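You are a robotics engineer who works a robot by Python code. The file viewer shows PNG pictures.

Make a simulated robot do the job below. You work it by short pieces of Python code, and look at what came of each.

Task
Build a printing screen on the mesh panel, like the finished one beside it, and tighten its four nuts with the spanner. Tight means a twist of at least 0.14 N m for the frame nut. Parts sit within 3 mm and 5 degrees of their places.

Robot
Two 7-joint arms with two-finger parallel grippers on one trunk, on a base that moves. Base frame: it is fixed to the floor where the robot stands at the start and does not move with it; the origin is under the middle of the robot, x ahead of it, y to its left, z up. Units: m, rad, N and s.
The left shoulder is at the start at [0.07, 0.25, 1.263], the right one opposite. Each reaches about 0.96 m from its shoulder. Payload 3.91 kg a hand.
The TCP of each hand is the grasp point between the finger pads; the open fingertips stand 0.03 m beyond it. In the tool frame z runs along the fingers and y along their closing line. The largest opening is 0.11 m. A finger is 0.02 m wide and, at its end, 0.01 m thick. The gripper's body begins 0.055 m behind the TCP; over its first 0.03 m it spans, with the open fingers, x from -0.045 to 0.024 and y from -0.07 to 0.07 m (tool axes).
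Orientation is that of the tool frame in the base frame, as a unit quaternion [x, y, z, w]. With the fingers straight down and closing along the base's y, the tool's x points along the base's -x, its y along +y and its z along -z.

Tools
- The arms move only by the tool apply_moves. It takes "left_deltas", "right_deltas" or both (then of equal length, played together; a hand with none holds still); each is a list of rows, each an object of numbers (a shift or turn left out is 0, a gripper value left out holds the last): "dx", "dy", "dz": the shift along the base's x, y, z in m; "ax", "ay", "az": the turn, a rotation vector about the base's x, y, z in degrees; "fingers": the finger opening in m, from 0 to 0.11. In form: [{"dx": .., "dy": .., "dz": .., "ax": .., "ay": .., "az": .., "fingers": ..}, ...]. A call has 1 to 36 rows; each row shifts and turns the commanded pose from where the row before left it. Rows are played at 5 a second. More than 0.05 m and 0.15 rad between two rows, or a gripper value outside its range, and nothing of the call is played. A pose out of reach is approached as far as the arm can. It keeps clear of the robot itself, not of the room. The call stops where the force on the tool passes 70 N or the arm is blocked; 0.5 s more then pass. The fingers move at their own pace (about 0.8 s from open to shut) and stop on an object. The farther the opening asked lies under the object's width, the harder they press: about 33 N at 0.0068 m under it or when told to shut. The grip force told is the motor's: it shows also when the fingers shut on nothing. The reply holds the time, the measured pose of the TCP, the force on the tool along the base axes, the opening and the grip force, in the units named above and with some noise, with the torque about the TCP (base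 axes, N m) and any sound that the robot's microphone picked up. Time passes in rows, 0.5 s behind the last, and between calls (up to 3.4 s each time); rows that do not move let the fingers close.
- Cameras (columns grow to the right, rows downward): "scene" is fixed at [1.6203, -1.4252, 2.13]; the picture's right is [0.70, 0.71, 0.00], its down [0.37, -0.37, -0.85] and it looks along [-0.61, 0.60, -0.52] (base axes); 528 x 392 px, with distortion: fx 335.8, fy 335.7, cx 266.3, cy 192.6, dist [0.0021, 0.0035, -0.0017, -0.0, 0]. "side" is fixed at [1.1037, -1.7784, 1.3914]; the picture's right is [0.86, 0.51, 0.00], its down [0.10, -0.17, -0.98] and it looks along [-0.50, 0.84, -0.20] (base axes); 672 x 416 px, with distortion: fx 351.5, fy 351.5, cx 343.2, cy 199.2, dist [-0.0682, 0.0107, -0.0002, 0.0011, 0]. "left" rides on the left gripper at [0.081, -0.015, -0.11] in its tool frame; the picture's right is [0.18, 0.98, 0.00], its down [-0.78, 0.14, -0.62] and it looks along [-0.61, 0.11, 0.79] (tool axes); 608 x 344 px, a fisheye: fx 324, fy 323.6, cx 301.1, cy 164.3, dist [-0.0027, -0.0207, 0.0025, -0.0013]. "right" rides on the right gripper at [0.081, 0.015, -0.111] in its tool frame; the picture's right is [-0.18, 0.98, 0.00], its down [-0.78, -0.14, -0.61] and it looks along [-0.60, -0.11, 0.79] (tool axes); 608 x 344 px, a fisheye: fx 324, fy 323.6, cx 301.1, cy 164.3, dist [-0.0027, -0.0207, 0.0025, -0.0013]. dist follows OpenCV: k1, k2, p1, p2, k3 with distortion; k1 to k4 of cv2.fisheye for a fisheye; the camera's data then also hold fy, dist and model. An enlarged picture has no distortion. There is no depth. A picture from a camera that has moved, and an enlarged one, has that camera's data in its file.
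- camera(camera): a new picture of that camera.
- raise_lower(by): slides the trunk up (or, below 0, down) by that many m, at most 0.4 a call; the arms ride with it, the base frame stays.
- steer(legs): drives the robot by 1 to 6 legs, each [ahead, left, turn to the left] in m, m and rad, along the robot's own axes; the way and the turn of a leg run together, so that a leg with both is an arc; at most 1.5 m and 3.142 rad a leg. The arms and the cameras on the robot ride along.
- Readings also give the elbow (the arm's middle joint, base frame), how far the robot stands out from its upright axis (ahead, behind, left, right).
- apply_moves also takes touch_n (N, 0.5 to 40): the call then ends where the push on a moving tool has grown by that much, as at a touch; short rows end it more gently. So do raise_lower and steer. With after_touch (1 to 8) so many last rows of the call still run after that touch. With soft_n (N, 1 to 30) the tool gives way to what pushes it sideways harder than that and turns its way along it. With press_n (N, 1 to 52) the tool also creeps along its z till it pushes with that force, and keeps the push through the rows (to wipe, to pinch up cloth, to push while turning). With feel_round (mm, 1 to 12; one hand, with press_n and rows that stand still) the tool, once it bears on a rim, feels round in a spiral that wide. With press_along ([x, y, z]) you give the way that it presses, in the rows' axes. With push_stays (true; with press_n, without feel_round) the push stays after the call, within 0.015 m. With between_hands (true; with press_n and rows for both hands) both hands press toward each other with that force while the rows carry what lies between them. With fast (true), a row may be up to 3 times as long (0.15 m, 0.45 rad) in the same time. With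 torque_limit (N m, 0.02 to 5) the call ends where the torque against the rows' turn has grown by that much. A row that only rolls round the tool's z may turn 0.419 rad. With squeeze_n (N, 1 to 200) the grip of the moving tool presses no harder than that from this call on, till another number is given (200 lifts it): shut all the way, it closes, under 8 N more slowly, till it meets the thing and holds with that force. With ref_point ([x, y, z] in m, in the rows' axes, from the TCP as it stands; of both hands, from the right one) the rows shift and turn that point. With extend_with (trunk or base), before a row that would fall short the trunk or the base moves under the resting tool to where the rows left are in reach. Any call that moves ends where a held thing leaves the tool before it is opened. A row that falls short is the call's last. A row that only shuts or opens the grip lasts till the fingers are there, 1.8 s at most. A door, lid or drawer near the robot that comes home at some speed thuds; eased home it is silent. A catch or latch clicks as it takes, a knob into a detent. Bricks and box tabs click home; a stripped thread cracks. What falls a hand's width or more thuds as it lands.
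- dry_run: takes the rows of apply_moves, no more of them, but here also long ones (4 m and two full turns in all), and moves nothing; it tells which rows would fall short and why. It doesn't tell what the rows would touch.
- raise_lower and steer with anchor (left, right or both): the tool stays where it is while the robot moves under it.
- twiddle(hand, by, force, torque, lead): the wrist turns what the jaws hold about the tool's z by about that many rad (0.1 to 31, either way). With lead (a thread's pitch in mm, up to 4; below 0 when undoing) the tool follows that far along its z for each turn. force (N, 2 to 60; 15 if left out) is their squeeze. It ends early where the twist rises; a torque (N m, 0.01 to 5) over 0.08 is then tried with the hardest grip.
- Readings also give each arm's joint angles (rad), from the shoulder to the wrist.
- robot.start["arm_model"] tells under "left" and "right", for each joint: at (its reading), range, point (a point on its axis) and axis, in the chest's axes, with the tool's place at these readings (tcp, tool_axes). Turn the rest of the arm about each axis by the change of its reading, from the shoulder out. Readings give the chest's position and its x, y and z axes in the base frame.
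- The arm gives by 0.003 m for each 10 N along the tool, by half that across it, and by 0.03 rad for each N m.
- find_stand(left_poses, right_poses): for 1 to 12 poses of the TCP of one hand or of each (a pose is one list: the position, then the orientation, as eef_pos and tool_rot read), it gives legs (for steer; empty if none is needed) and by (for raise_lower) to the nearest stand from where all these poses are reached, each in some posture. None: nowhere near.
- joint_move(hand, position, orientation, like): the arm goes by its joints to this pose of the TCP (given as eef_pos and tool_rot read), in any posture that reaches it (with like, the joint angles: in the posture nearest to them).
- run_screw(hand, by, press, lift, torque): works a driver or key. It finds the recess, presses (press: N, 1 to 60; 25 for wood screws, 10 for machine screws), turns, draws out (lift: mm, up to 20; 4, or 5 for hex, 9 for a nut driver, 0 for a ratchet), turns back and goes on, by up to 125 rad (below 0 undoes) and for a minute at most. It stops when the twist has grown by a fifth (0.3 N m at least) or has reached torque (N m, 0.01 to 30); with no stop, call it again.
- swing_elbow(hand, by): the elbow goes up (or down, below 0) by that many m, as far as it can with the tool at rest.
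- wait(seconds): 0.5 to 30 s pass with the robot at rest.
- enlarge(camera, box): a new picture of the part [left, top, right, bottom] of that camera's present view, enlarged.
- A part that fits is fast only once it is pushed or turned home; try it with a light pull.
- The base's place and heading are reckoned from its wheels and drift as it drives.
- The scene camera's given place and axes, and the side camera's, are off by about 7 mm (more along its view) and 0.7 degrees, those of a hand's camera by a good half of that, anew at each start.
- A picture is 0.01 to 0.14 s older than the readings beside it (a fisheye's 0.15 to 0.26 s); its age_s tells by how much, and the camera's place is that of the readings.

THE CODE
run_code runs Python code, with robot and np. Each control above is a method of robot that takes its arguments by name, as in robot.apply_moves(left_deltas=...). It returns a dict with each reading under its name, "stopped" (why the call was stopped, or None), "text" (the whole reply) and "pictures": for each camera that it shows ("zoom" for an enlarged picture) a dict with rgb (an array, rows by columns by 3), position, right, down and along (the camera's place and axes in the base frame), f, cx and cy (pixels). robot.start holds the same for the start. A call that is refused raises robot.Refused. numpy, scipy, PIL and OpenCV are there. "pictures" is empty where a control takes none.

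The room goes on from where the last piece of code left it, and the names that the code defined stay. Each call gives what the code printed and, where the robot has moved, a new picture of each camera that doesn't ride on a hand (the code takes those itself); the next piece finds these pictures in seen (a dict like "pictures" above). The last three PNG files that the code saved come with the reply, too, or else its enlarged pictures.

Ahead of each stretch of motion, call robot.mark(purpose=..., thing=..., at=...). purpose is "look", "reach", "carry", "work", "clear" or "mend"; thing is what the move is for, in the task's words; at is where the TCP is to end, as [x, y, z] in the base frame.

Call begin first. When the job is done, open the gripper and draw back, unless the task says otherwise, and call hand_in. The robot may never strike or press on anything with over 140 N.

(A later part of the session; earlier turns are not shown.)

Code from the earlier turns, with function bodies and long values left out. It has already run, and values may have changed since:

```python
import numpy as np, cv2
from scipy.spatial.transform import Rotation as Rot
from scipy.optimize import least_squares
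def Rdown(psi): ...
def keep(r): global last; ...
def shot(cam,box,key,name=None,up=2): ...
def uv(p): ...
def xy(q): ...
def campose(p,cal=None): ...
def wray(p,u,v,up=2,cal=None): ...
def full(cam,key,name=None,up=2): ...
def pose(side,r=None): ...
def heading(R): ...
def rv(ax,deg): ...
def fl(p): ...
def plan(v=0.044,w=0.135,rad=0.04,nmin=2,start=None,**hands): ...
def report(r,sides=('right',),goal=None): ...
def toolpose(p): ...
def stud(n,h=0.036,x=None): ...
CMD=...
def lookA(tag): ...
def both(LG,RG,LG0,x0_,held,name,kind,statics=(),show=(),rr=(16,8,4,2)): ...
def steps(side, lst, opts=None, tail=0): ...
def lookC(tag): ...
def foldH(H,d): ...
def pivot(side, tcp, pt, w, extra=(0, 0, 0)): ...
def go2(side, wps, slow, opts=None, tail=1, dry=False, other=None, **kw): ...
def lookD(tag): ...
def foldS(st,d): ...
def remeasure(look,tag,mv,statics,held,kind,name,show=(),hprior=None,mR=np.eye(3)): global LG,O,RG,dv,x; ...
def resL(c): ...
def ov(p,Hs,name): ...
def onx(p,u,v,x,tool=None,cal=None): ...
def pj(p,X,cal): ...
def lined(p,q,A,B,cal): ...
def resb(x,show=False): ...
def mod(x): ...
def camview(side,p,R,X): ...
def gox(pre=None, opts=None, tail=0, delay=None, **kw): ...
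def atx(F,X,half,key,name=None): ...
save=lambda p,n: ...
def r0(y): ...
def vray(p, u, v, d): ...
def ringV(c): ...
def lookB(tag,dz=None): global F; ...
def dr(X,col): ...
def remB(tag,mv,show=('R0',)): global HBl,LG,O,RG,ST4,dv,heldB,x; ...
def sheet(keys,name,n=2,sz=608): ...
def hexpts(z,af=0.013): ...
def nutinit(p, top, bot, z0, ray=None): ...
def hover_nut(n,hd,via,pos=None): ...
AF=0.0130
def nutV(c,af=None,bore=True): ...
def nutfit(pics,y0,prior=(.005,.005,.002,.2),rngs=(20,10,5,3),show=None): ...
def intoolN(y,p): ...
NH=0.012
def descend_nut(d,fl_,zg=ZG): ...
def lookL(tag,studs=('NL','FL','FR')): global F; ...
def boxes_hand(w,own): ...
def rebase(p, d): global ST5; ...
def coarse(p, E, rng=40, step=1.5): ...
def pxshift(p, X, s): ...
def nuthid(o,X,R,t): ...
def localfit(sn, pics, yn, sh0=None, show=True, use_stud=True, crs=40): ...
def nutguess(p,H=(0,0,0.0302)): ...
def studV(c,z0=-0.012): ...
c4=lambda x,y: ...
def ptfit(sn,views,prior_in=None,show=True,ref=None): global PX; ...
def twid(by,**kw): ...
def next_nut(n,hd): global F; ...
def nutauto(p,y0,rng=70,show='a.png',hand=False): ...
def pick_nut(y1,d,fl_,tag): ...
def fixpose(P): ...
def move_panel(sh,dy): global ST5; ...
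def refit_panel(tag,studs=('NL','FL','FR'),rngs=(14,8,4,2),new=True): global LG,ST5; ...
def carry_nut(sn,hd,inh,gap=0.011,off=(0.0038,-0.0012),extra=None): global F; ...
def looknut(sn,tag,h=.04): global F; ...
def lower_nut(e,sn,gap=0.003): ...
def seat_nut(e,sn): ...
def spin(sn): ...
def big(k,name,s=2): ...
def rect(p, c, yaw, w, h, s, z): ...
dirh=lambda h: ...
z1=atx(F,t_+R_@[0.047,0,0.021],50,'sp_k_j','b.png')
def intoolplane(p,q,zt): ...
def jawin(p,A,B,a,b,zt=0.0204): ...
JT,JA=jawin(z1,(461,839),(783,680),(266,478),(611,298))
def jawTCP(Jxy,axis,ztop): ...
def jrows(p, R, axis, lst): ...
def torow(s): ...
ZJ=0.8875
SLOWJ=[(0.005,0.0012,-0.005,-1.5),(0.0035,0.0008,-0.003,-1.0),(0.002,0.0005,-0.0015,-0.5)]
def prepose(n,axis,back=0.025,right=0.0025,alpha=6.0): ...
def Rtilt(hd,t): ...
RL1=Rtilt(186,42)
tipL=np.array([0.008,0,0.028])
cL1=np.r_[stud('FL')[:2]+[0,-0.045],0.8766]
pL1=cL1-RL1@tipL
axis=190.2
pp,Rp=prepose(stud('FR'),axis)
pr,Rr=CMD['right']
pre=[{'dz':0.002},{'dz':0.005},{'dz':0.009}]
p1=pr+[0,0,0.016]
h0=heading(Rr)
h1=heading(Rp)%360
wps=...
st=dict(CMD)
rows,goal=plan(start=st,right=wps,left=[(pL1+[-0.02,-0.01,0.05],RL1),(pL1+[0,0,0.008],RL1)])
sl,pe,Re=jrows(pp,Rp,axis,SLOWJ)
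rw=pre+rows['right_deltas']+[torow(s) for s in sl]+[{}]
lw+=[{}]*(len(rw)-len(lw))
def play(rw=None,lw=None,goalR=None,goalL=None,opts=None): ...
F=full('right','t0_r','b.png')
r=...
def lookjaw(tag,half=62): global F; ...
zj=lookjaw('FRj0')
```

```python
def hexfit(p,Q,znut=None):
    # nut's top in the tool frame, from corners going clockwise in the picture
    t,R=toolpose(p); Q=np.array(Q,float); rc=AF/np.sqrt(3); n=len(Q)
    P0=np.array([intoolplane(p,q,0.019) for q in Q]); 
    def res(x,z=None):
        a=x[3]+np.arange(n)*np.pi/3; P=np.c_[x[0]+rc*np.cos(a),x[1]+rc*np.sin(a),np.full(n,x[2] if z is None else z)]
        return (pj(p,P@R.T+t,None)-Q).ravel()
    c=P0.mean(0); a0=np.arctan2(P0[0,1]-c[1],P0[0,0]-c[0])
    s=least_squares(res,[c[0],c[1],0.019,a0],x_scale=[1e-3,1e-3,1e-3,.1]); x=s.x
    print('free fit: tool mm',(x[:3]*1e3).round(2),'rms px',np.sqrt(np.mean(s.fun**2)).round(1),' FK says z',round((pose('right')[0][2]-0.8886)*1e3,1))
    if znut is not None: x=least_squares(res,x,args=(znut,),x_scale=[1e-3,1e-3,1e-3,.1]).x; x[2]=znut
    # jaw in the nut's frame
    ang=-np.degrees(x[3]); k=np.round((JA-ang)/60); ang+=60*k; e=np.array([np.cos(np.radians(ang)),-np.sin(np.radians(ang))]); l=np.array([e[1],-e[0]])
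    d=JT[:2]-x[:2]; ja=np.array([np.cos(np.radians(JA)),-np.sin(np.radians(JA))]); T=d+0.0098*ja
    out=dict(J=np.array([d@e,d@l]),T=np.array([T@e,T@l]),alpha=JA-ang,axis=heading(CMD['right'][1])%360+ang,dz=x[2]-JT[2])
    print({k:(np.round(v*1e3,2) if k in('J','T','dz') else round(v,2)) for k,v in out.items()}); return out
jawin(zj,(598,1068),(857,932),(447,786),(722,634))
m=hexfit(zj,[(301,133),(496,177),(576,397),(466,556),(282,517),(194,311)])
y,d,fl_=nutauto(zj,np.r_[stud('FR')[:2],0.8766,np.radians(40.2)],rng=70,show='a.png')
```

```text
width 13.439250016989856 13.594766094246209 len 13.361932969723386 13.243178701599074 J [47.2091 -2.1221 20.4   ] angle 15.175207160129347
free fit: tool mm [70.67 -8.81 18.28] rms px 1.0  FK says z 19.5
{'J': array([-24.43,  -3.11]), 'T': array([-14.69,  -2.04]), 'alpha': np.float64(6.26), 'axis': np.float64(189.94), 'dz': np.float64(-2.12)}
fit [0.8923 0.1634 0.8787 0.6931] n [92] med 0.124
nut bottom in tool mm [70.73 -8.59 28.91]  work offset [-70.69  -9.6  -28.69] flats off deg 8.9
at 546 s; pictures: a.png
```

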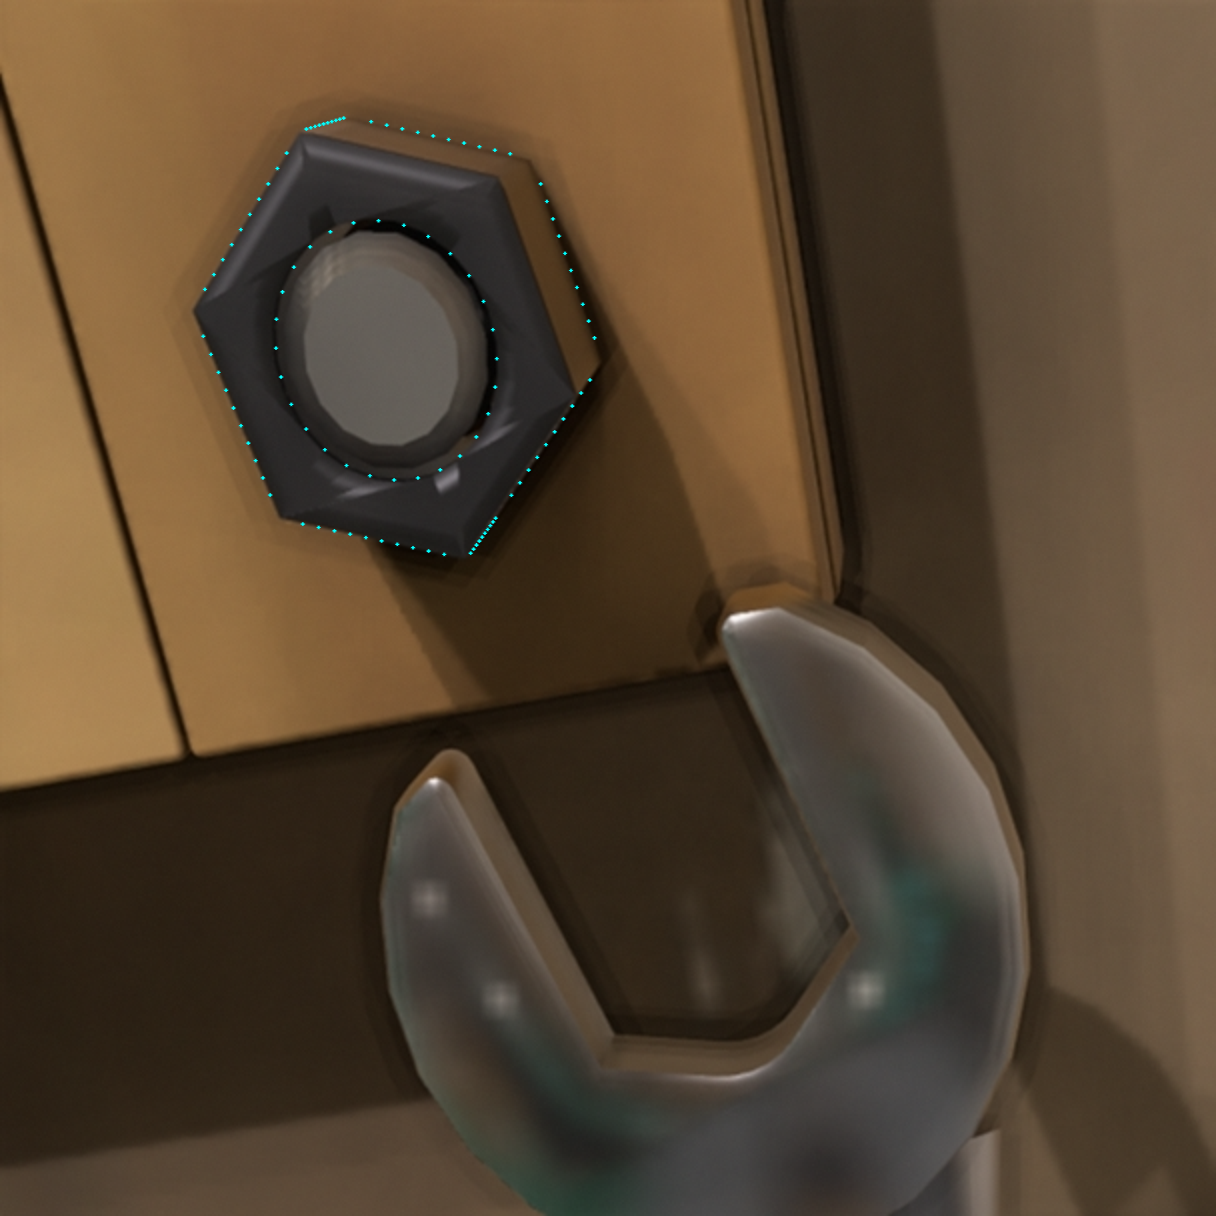

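```python
def jpath(m,targets):
    # targets: (T ahead mm, T left mm, alpha deg[, dz mm]) in the nut's frame
    J=m['J'].copy(); a=m['alpha']; lst=[]
    for t in targets:
        J2=np.array(t[:2])*1e-3-0.0098*np.array([np.cos(np.radians(t[2])),np.sin(np.radians(t[2]))]); lst.append((J2[0]-J[0],J2[1]-J[1],(t[3]*1e-3 if len(t)>3 else 0),t[2]-a)); J=J2; a=t[2]
    return lst
def jmove(m,targets,opts=None,tail=2):
    sl,pe,Re=jrows(*CMD['right'],m['axis'],jpath(m,targets)); return steps('right',sl,opts=opts,tail=tail)
def jauto(p,sn,show='b.png',hint=None,znut=0.0185):
    t,R=toolpose(p); y0=np.array(hint if hint is not None else np.r_[stud(sn)[:2],t[2]-0.0302,np.radians(AXN[sn]+90)])
    import io,contextlib
    with contextlib.redirect_stdout(io.StringIO()) as buf: y,d,fl_=nutauto(p,y0,rng=70,show=show)
    print(buf.getvalue().split('\n')[0]); top=R.T@(y[:3]+[0,0,NH]-t); o=R.T@(campose(p)[0]-t); zf=top[2]; top=o+(top-o)*(znut-o[2])/(top[2]-o[2])
    ang=np.degrees(y[3])+90-heading(R); ang+=60*np.round((JA-ang)/60); e=np.array([np.cos(np.radians(ang)),-np.sin(np.radians(ang))]); l=np.array([e[1],-e[0]])
    dd=JT[:2]-top[:2]; T=dd+0.0098*np.array([np.cos(np.radians(JA)),-np.sin(np.radians(JA))])
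    out=dict(J=np.array([dd@e,dd@l]),T=np.array([T@e,T@l]),alpha=JA-ang,axis=heading(CMD['right'][1])%360+ang,dz=zf-JT[2])
    print({k:(np.round(v*1e3,2) if k in('J','T','dz') else round(float(v),2)) for k,v in out.items()}); return out
AXN={'FR':190.0,'NR':163.0,'NL':148.0,'FL':170.0}
m2=jauto(zj,'FR',show=None)
robot.mark(purpose='carry',thing='spanner, onto the far right nut',at=fl(jawTCP(stud('FR'),190,ZJ)[0]))
jmove(m,[(-11.5,-1.6,5.7),(-8.5,-1.2,5.1),(-6.6,-0.9,4.7),(-5.6,-0.8,4.5)],opts=dict(touch_n=3))
zj=lookjaw('FRj1',50); m=jauto(zj,'FR')
```

```text
fit [0.8924 0.1632 0.8778 4.8858] n [92] med 0.319
{'J': array([-24.38,  -3.14]), 'T': array([-14.64,  -2.1 ]), 'alpha': 6.13, 'axis': 190.07, 'dz': np.float64(-2.64)}
right [0.9543 0.1691 0.9082] hd 179.13 zax [-0.0042 -0.0014 -1.    ] F [-0.  -1.1 -0.2] T [-0.04  0.02 -0.01] w 0.0136 g 32.8  err mm [0.459  0.5811 0.3   ] deg [-0.0802  0.2432 -0.0515] 
   q [1.021, 0.674, -1.168, 1.541, -1.99, 1.588, -0.768] elb [ 1.2048 -0.1081  1.0993]
  t 547.4 chest z 1.2617 {'stopped': None, 'left_mean force': [-0.37, -3.68, 16.61], 'left_still pressing with': 18, 'right_mean force': [0.12, 0.07, -1.12], "right joints allow a turn about the tool's z of": [4.189, -2.269]}
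fit [0.8908 0.1622 0.8786 4.881 ] n [96] med 0.086
{'J': array([-15.77,  -1.66]), 'T': array([-6.  , -0.83]), 'alpha': 4.85, 'axis': 189.59, 'dz': np.float64(-2.97)}
at 547 s; pictures: scene, side, b.png
```

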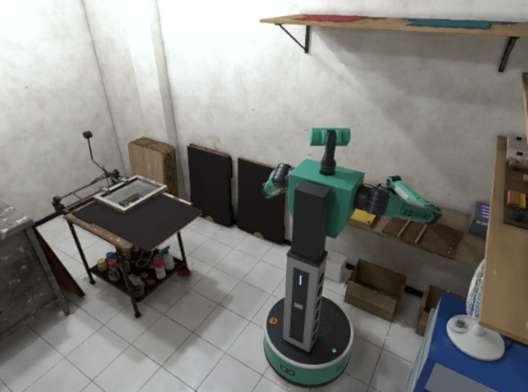

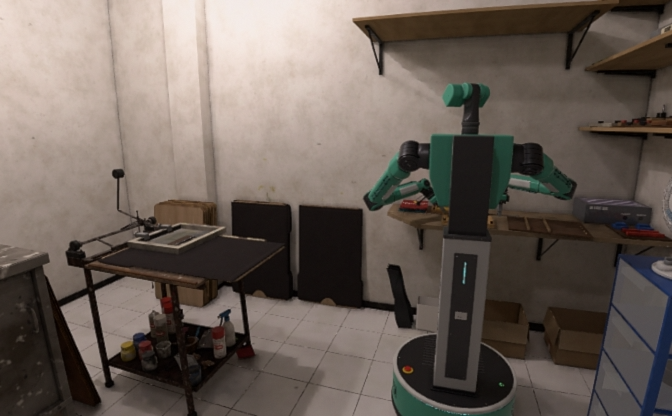

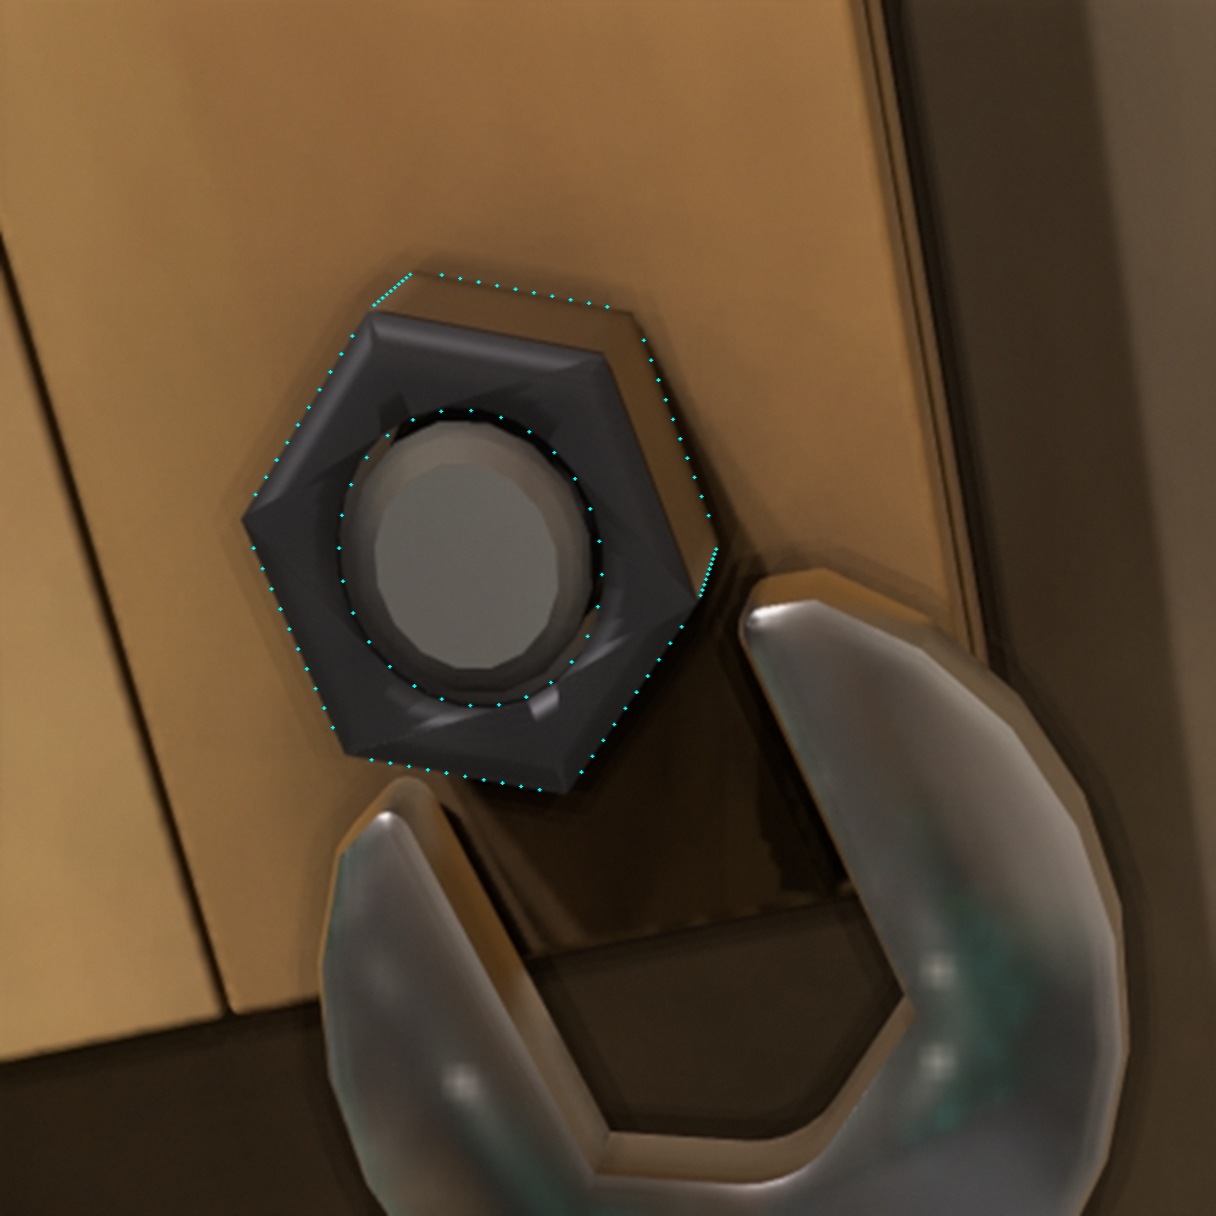

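```python
INS=[(-4.6,-0.6,4.5),(-3.7,-0.25,4.2),(-3.2,0.1,3.8),(-2.3,0.15,3.0),(-0.7,0.1,2.0),(1.8,0.05,1.0),(4.8,0,0.3),(7.4,0,0),(9.0,0,0)]
jmove(m,INS,opts=dict(touch_n=6))
zj=lookjaw('FRj2',50); m=jauto(zj,'FR',show='a.png')
```

```text
right [0.9525 0.1663 0.9074] hd 176.83 zax [ 0.0013 -0.0043 -1.    ] F [ 3.1 -1.5 -0.5] T [0.03 0.   0.07] w 0.0136 g 33.1  err mm [13.1988  5.9777 -0.5   ] deg [-0.2465 -0.0699  2.4915] 
   q [1.018, 0.67, -1.168, 1.546, -1.997, 1.597, -0.719] elb [ 1.2036 -0.1085  1.0978]
  t 549.0 chest z 1.2617 {'stopped': "stopped in row 6 (right hand): the force on the tool changed by as much as was asked; the commanded pose now lies on the row's line, as far along as the tool got", 'left_still pressing with': 18, "right joints allow a turn about the tool's z of": [4.014, -2.269], 'stopped in row 6 (right hand)': "the force on the tool changed by as much as was asked; the commanded pose now lies on the row's line, as far along as the tool got"}
fit [0.8917 0.1624 0.8778 4.7337] n [99] med 0.191
{'J': array([-12.95,  -3.69]), 'T': array([-3.33, -1.85]), 'alpha': 10.85, 'axis': 181.24, 'dz': np.float64(-3.47)}
at 549 s; pictures: scene, side, b.png, a.png
```

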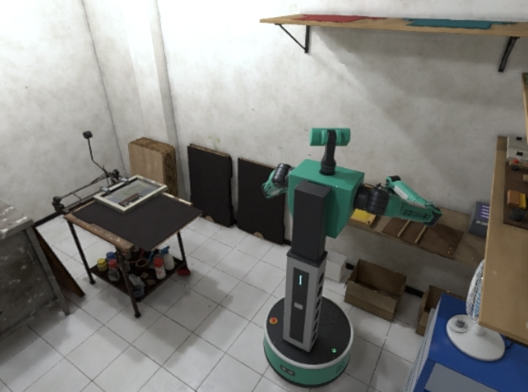

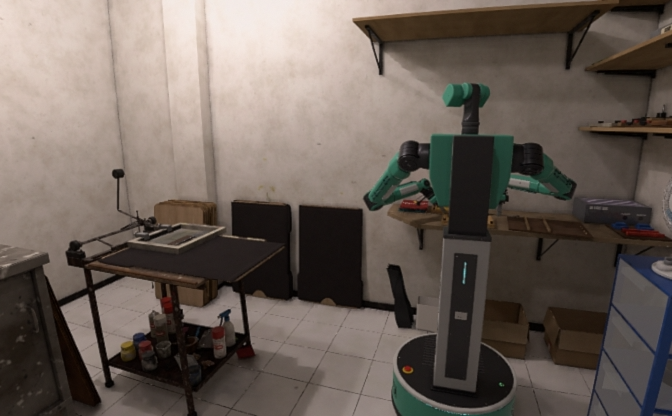

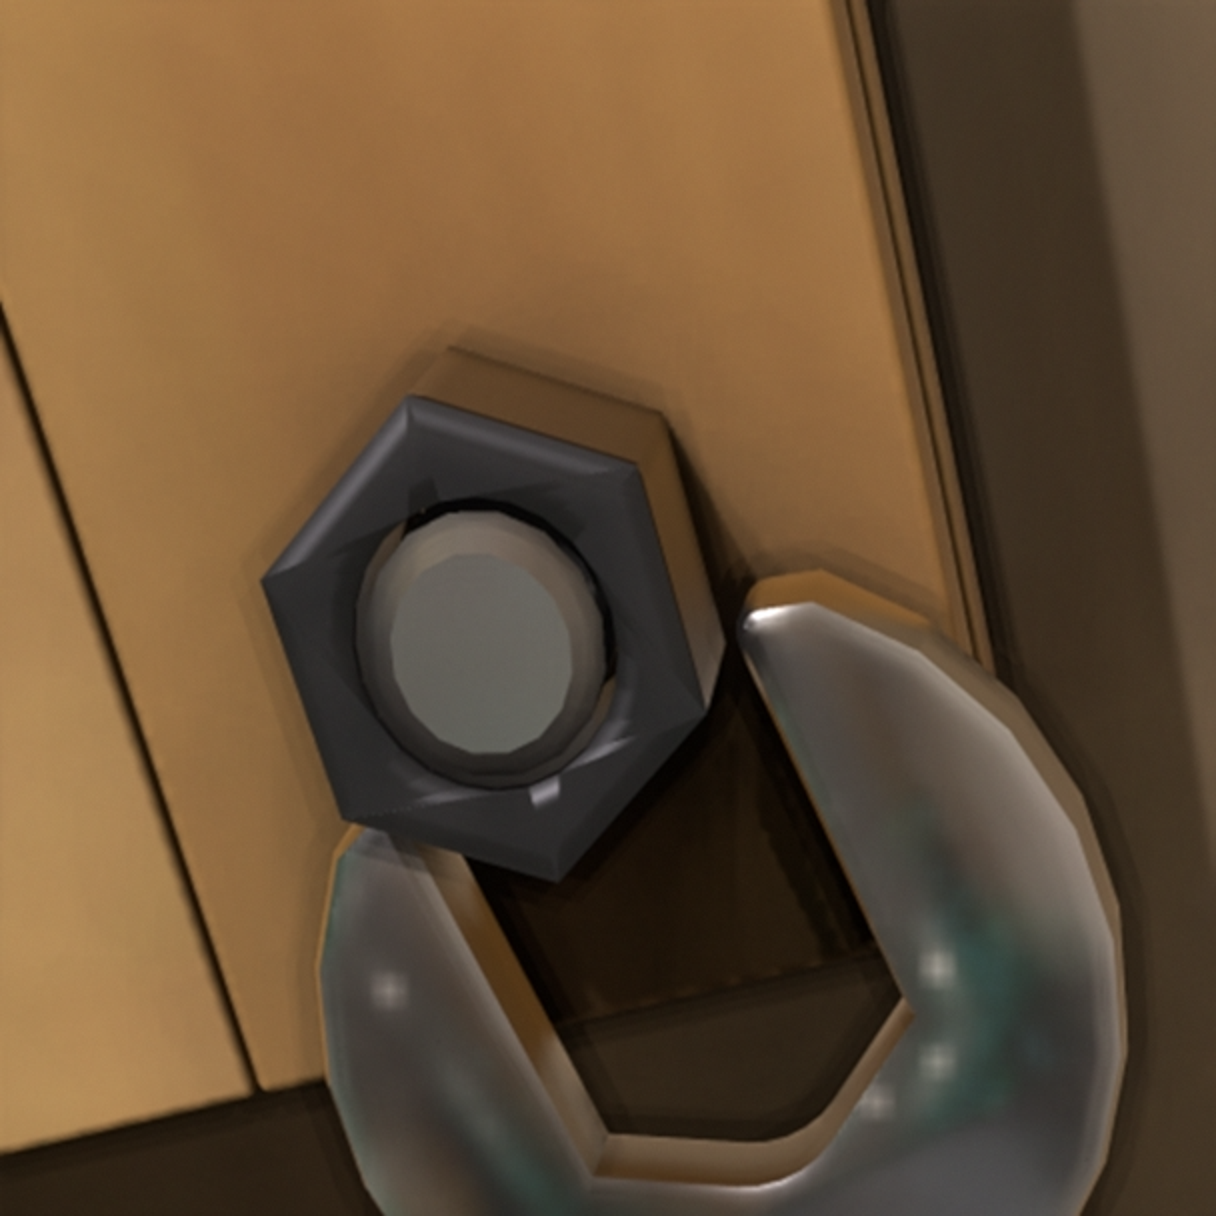

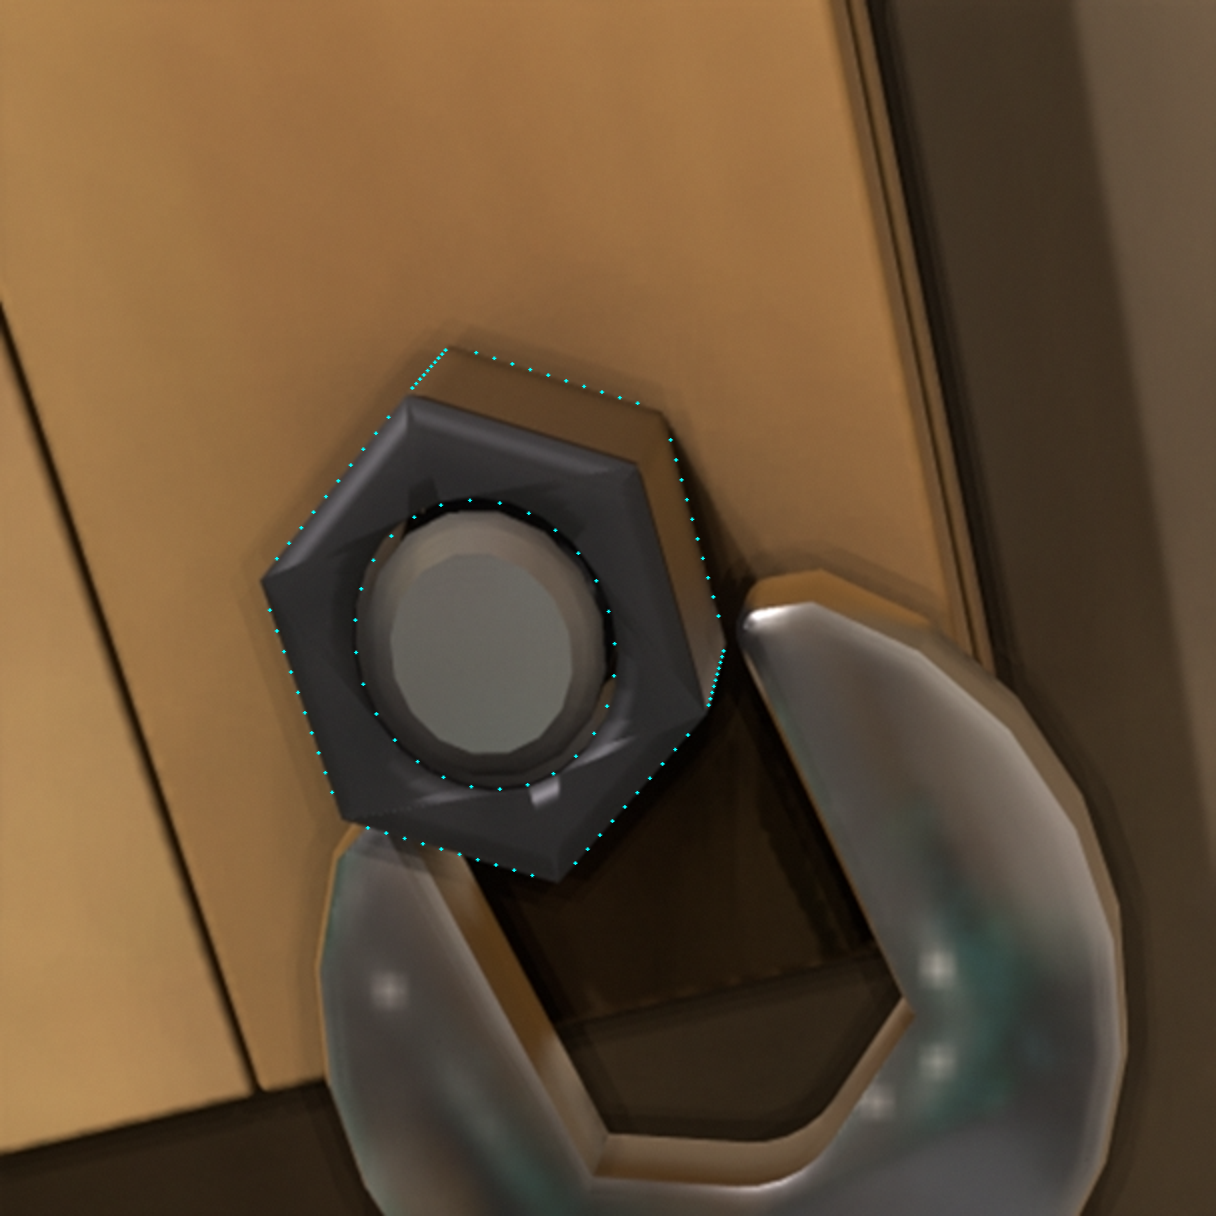

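```python
robot.mark(purpose='mend',thing='spanner, onto the far right nut',at=fl(jawTCP(stud('FR'),181,ZJ)[0]))
jmove(m,[(-3.5,-0.9,10.0),(-3.4,0.0,9.0),(-3.1,0.6,8.0),(-2.4,0.8,7.0),(-1.6,0.8,6.0)],opts=dict(touch_n=7))
AXN['FR']=181; zj=lookjaw('FRj3',50); m=jauto(zj,'FR',show='a.png')
```

```text
right [0.9508 0.1599 0.9068] hd 170.97 zax [-0.0074  0.0037 -1.    ] F [ 0.5  2.7 -1.3] T [ 0.06 -0.02 -0.15] w 0.0136 g 33.0  err mm [ 0.0186  0.9987 -0.6   ] deg [ 0.4576  0.477  -1.0182] 
   q [1.0, 0.682, -1.154, 1.578, -2.004, 1.595, -0.606] elb [ 1.2061 -0.1123  1.0935]
  t 550.6 chest z 1.2617 {'stopped': None, 'left_mean force': [0.7, -2.99, 18.96], 'left_still pressing with': 18, 'right_mean force': [0.0, 2.35, -1.07], "right joints allow a turn about the tool's z of": [4.014, -2.443]}
fit [0.8927 0.1642 0.8774 4.7426] n [92] med 0.213
{'J': array([-11.76,  -1.61]), 'T': array([-1.99, -0.82]), 'alpha': 4.62, 'axis': 182.62, 'dz': np.float64(-3.59)}
at 551 s; pictures: scene, side, b.png, a.png
```

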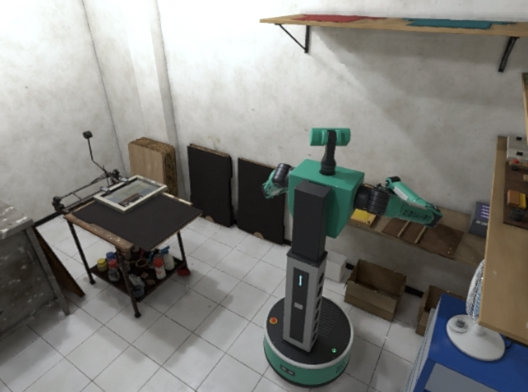

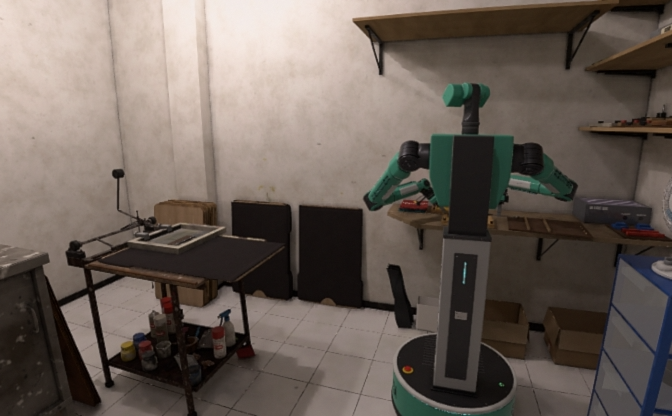

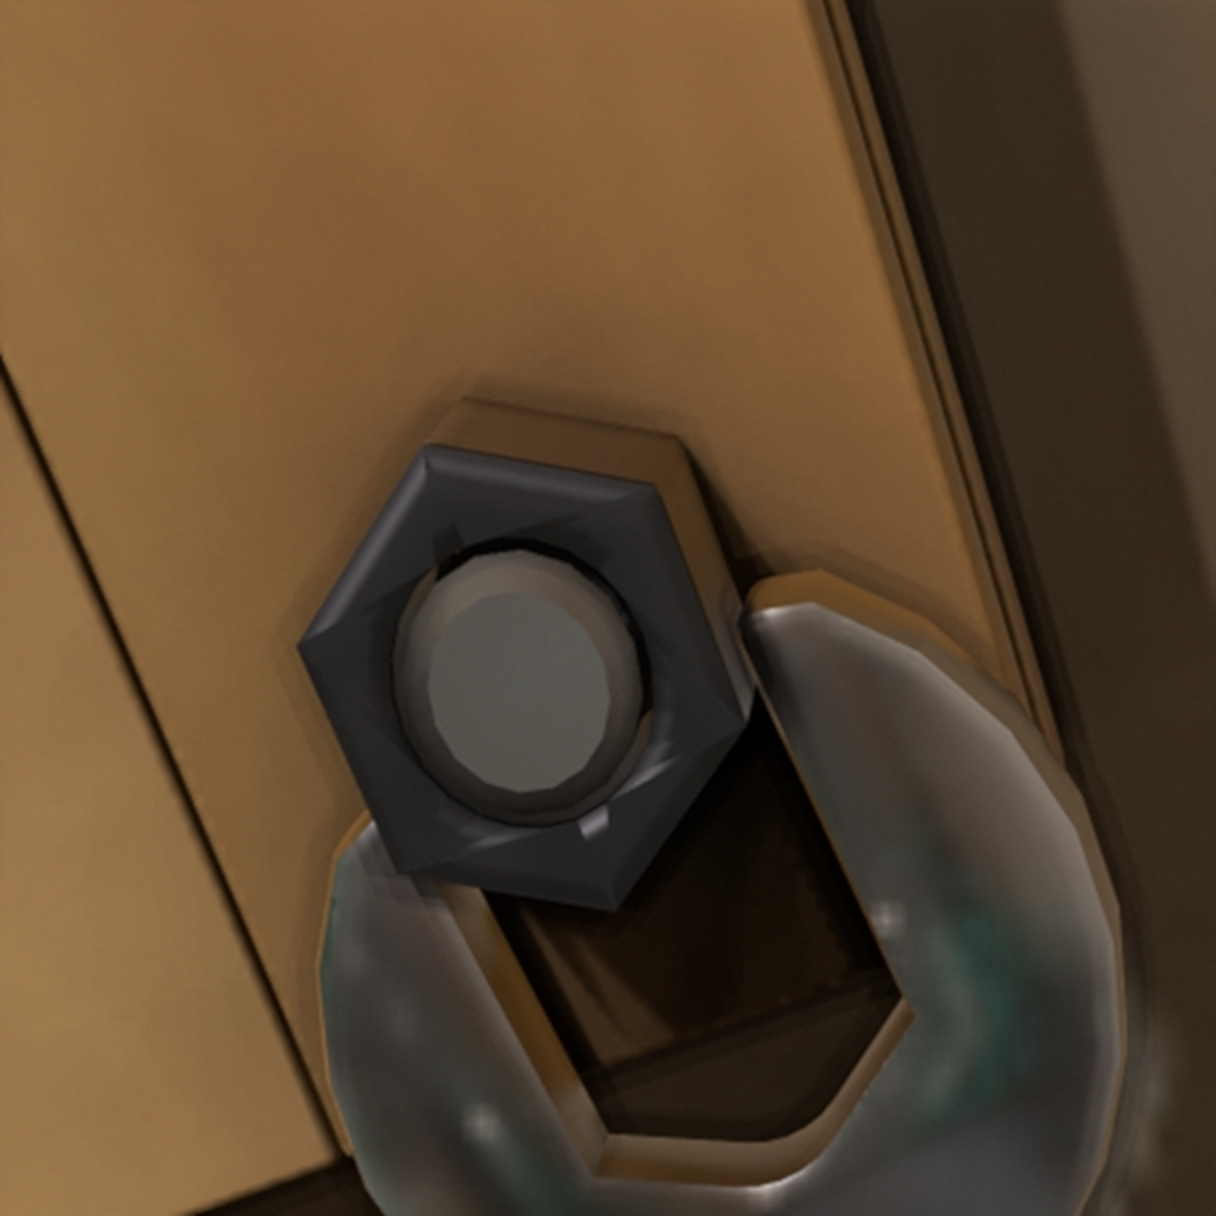

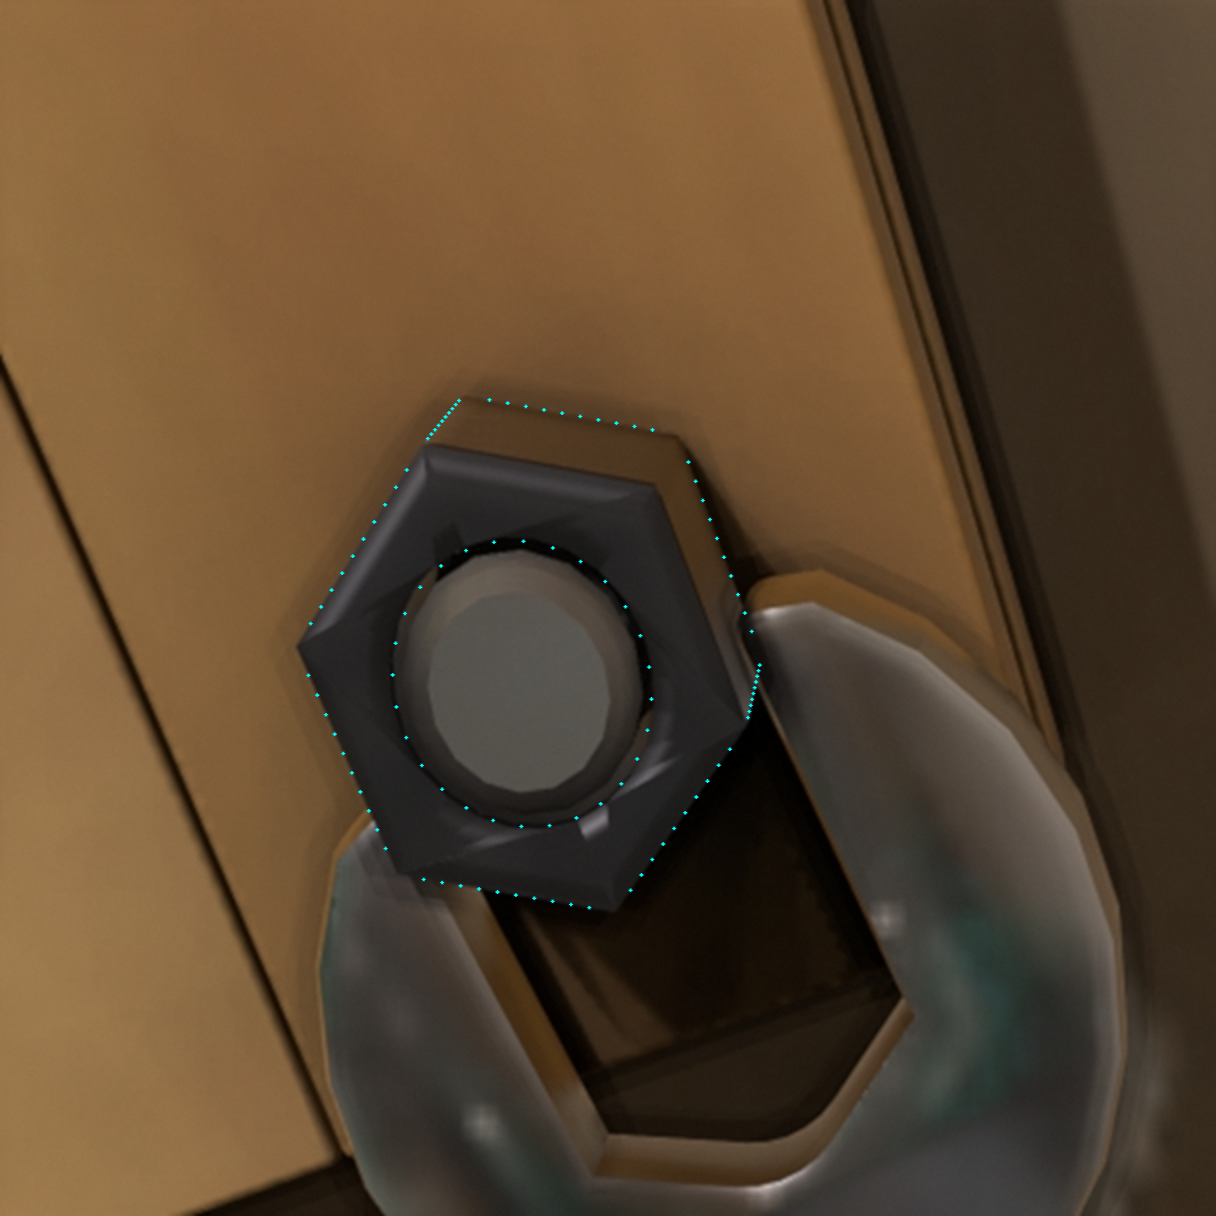

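```python
robot.mark(purpose='carry',thing='spanner, onto the far right nut',at=fl(jawTCP(stud('FR'),181,ZJ)[0]))
y0=m['T'][1]*1e3
jmove(m,[(-0.6,y0-0.1,3.6,0.3),(1.5,y0-0.2,2.4,0.4),(4.2,y0-0.3,1.3,0.5),(6.7,y0-0.3,0.6,0.3),(8.3,y0-0.3,0.4),(9.2,y0-0.3,0.4)],opts=dict(touch_n=7))
AXN['FR']=182; zj=lookjaw('FRj4',60); m=jauto(zj,'FR',show='a.png')
```

```text
right [0.939  0.1555 0.9092] hd 167.18 zax [-0.0068 -0.0024 -1.    ] F [ 1.1 -1.7 -0.8] T [-0.07 -0.04  0.08] w 0.0136 g 33.3  err mm [-0.1237  0.994   0.3   ] deg [ 0.1149  0.4233 -0.5822] 
   q [0.997, 0.663, -1.15, 1.588, -2.007, 1.613, -0.515] elb [ 1.2019 -0.1102  1.0931]
  t 552.5 chest z 1.2617 {'stopped': None, 'left_mean force': [0.05, -2.19, 18.27], 'left_still pressing with': 18, 'right_mean force': [1.97, -1.38, -1.53], "right joints allow a turn about the tool's z of": [3.84, -2.443]}
fit [0.8929 0.1617 0.8787 4.7737] n [84] med 0.197
{'J': array([-0.67, -0.7 ]), 'T': array([ 9.13, -0.88]), 'alpha': -1.09, 'axis': 184.1, 'dz': np.float64(-1.66)}
at 552 s; pictures: scene, side, b.png, a.png
```

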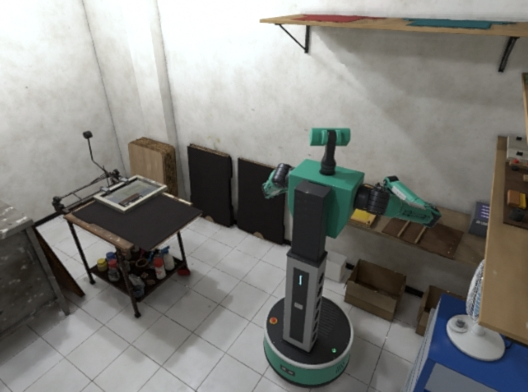

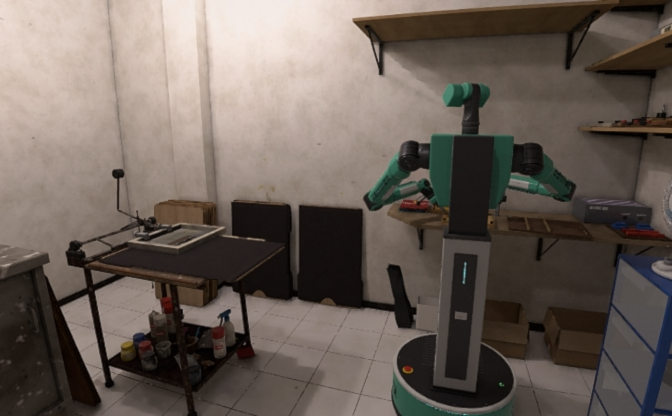

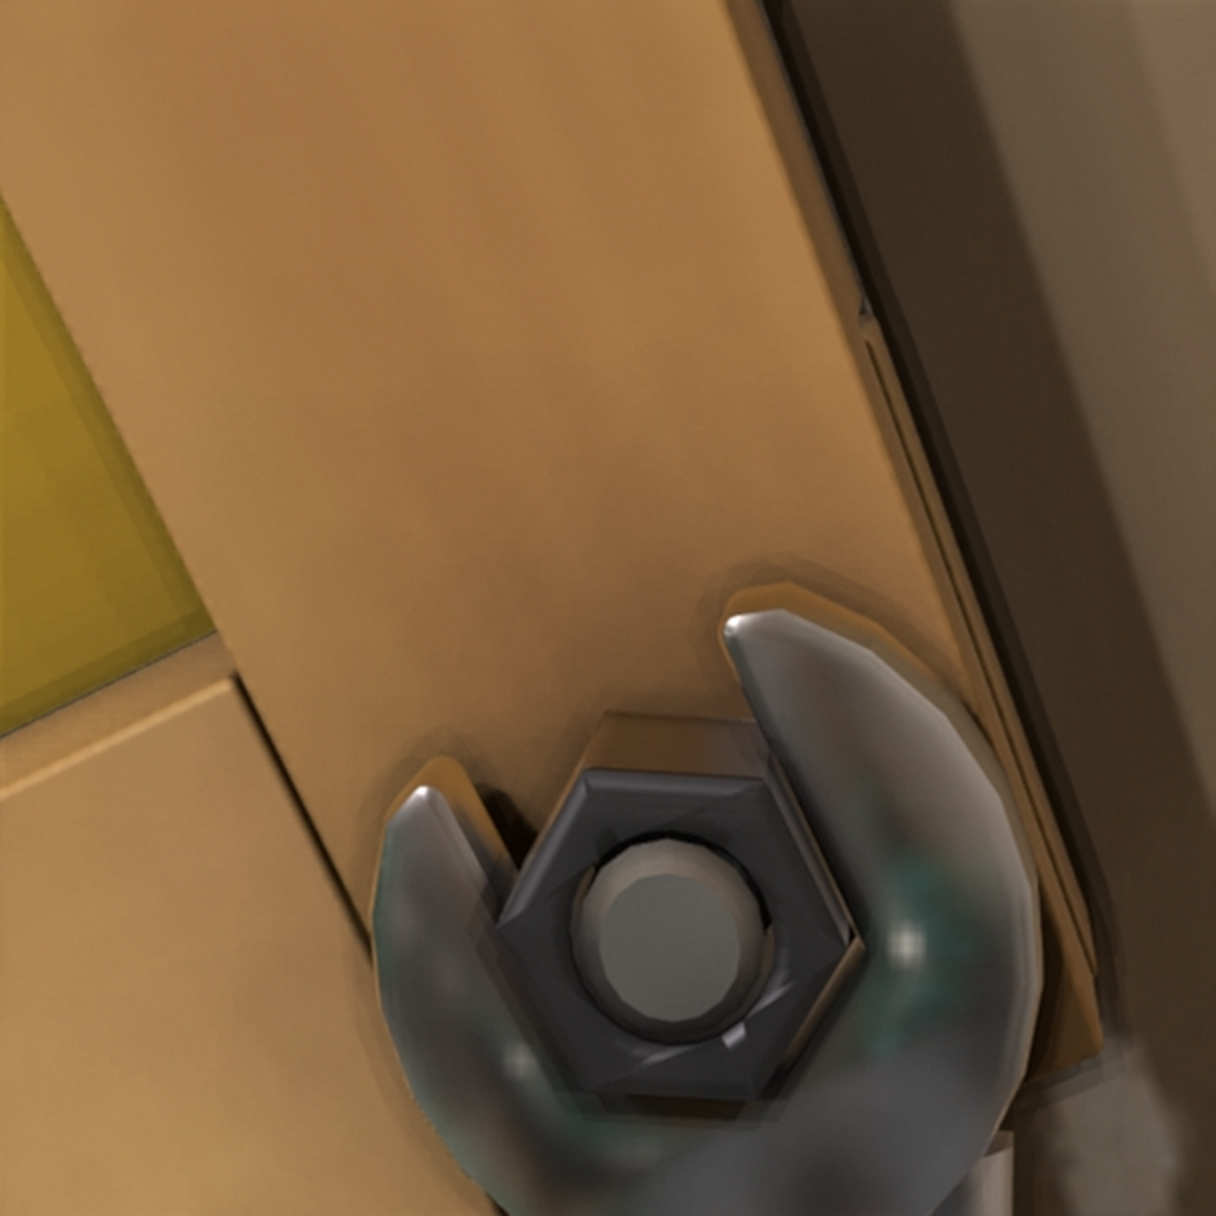

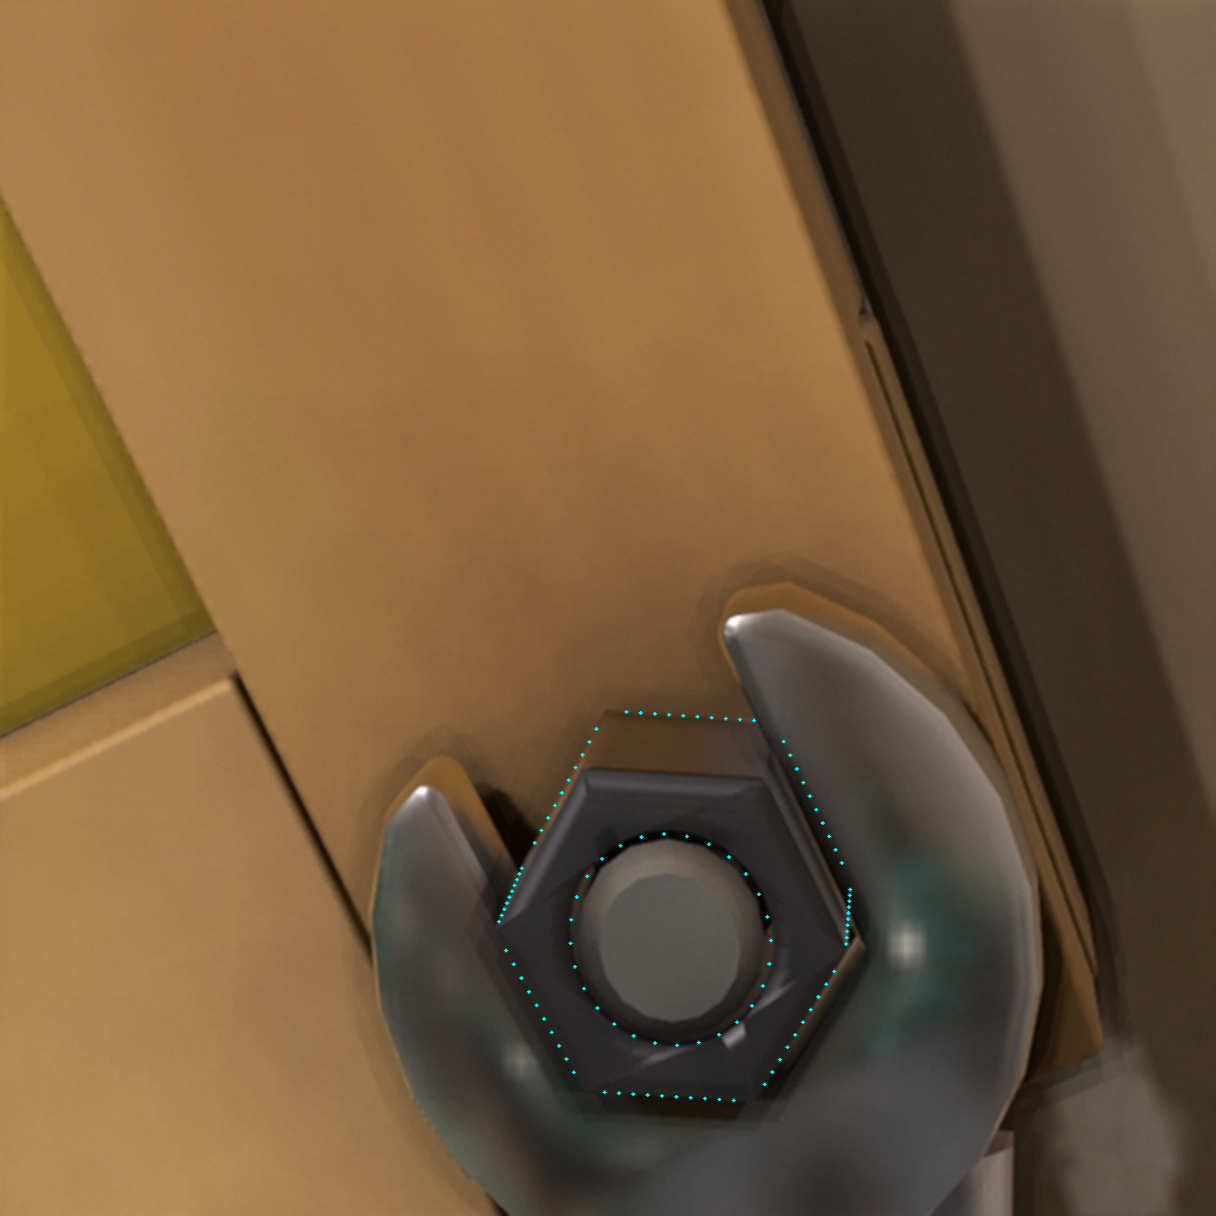

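```python
NT=JT+np.array([0.0005,-0.0002,0])   # nut's axis in the tool frame, jaw home
def twist(r=None):
    r=r or last; p,R=pose('right',r); a=-(R@NT); F1=uv(r['right_contact_force']); Fm=uv(r.get('right_mean force',r['right_contact_force'])); T=r['right_torque'][2]
    t=T+a[0]*Fm[1]-a[1]*Fm[0]; print('heading',round(heading(R)%360,1),'twist about nut',round(t,3),'(Tz',T,'force part',round(t-T,3),'single',round(T+a[0]*F1[1]-a[1]*F1[0],3),') force in tool axes',(R.T@Fm).round(1)); return t
def stroke(rows_deg,limit,tail=3,extra=None):
    p,R=CMD['right']; a=R@NT; rw=[{'az':-float(x)} for x in rows_deg]
    if extra is not None:
        d=xy(np.array(extra))/len(rw)
        for q in rw: q.update(dx=float(d[0]),dy=float(d[1]),dz=float(d[2]))
    r=keep(robot.apply_moves(right_deltas=rw+[{}]*tail,ref_point=[float(x) for x in xy(a)],torque_limit=limit))
    Q=Rot.from_rotvec([0,0,-np.radians(sum(rows_deg))]).as_matrix(); g=(p+a-Q@a+(0 if extra is None else np.array(extra)),Q@R)
    CMD['right']=g if r['stopped'] is None else pose('right'); report(r,('right',),{'right':g}); return twist(r)
twist()
p,R=CMD['right']; robot.mark(purpose='work',thing='far right nut, tightened with the spanner',at=fl(p+R@NT-Rot.from_rotvec([0,0,-0.5]).as_matrix()@R@NT))
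stroke([0.8]+[1.5]*9+[0.7],0.25)
zj=lookjaw('FRj5',60)
```

```text
heading 167.2 twist about nut 0.005 (Tz 0.08 force part -0.075 single 0.011 ) force in tool axes [-1.9 -1.5  1.5]
right [0.9353 0.1426 0.9077] hd 152.15 zax [-0.0082  0.0011 -1.    ] F [ 1.6 -1.1  1.5] T [0.01 0.06 0.09] w 0.0136 g 32.4  err mm [-0.2238 -0.0095 -1.2   ] deg [ 0.3156  0.4357 -0.609 ] 
   q [0.965, 0.668, -1.122, 1.632, -2.028, 1.63, -0.234] elb [ 1.2031 -0.1167  1.0855]
  t 555.3 chest z 1.2617 {'stopped': None, 'left_mean force': [0.08, -1.77, 18.11], 'left_still pressing with': 18, 'right_mean force': [2.16, -1.05, 1.54], "right joints allow a turn about the tool's z of": [3.491, -2.793]}
heading 152.2 twist about nut 0.057 (Tz 0.09 force part -0.033 single 0.076 ) force in tool axes [-2.3 -0.6 -1.6]
at 555 s; pictures: scene, side, b.png
```

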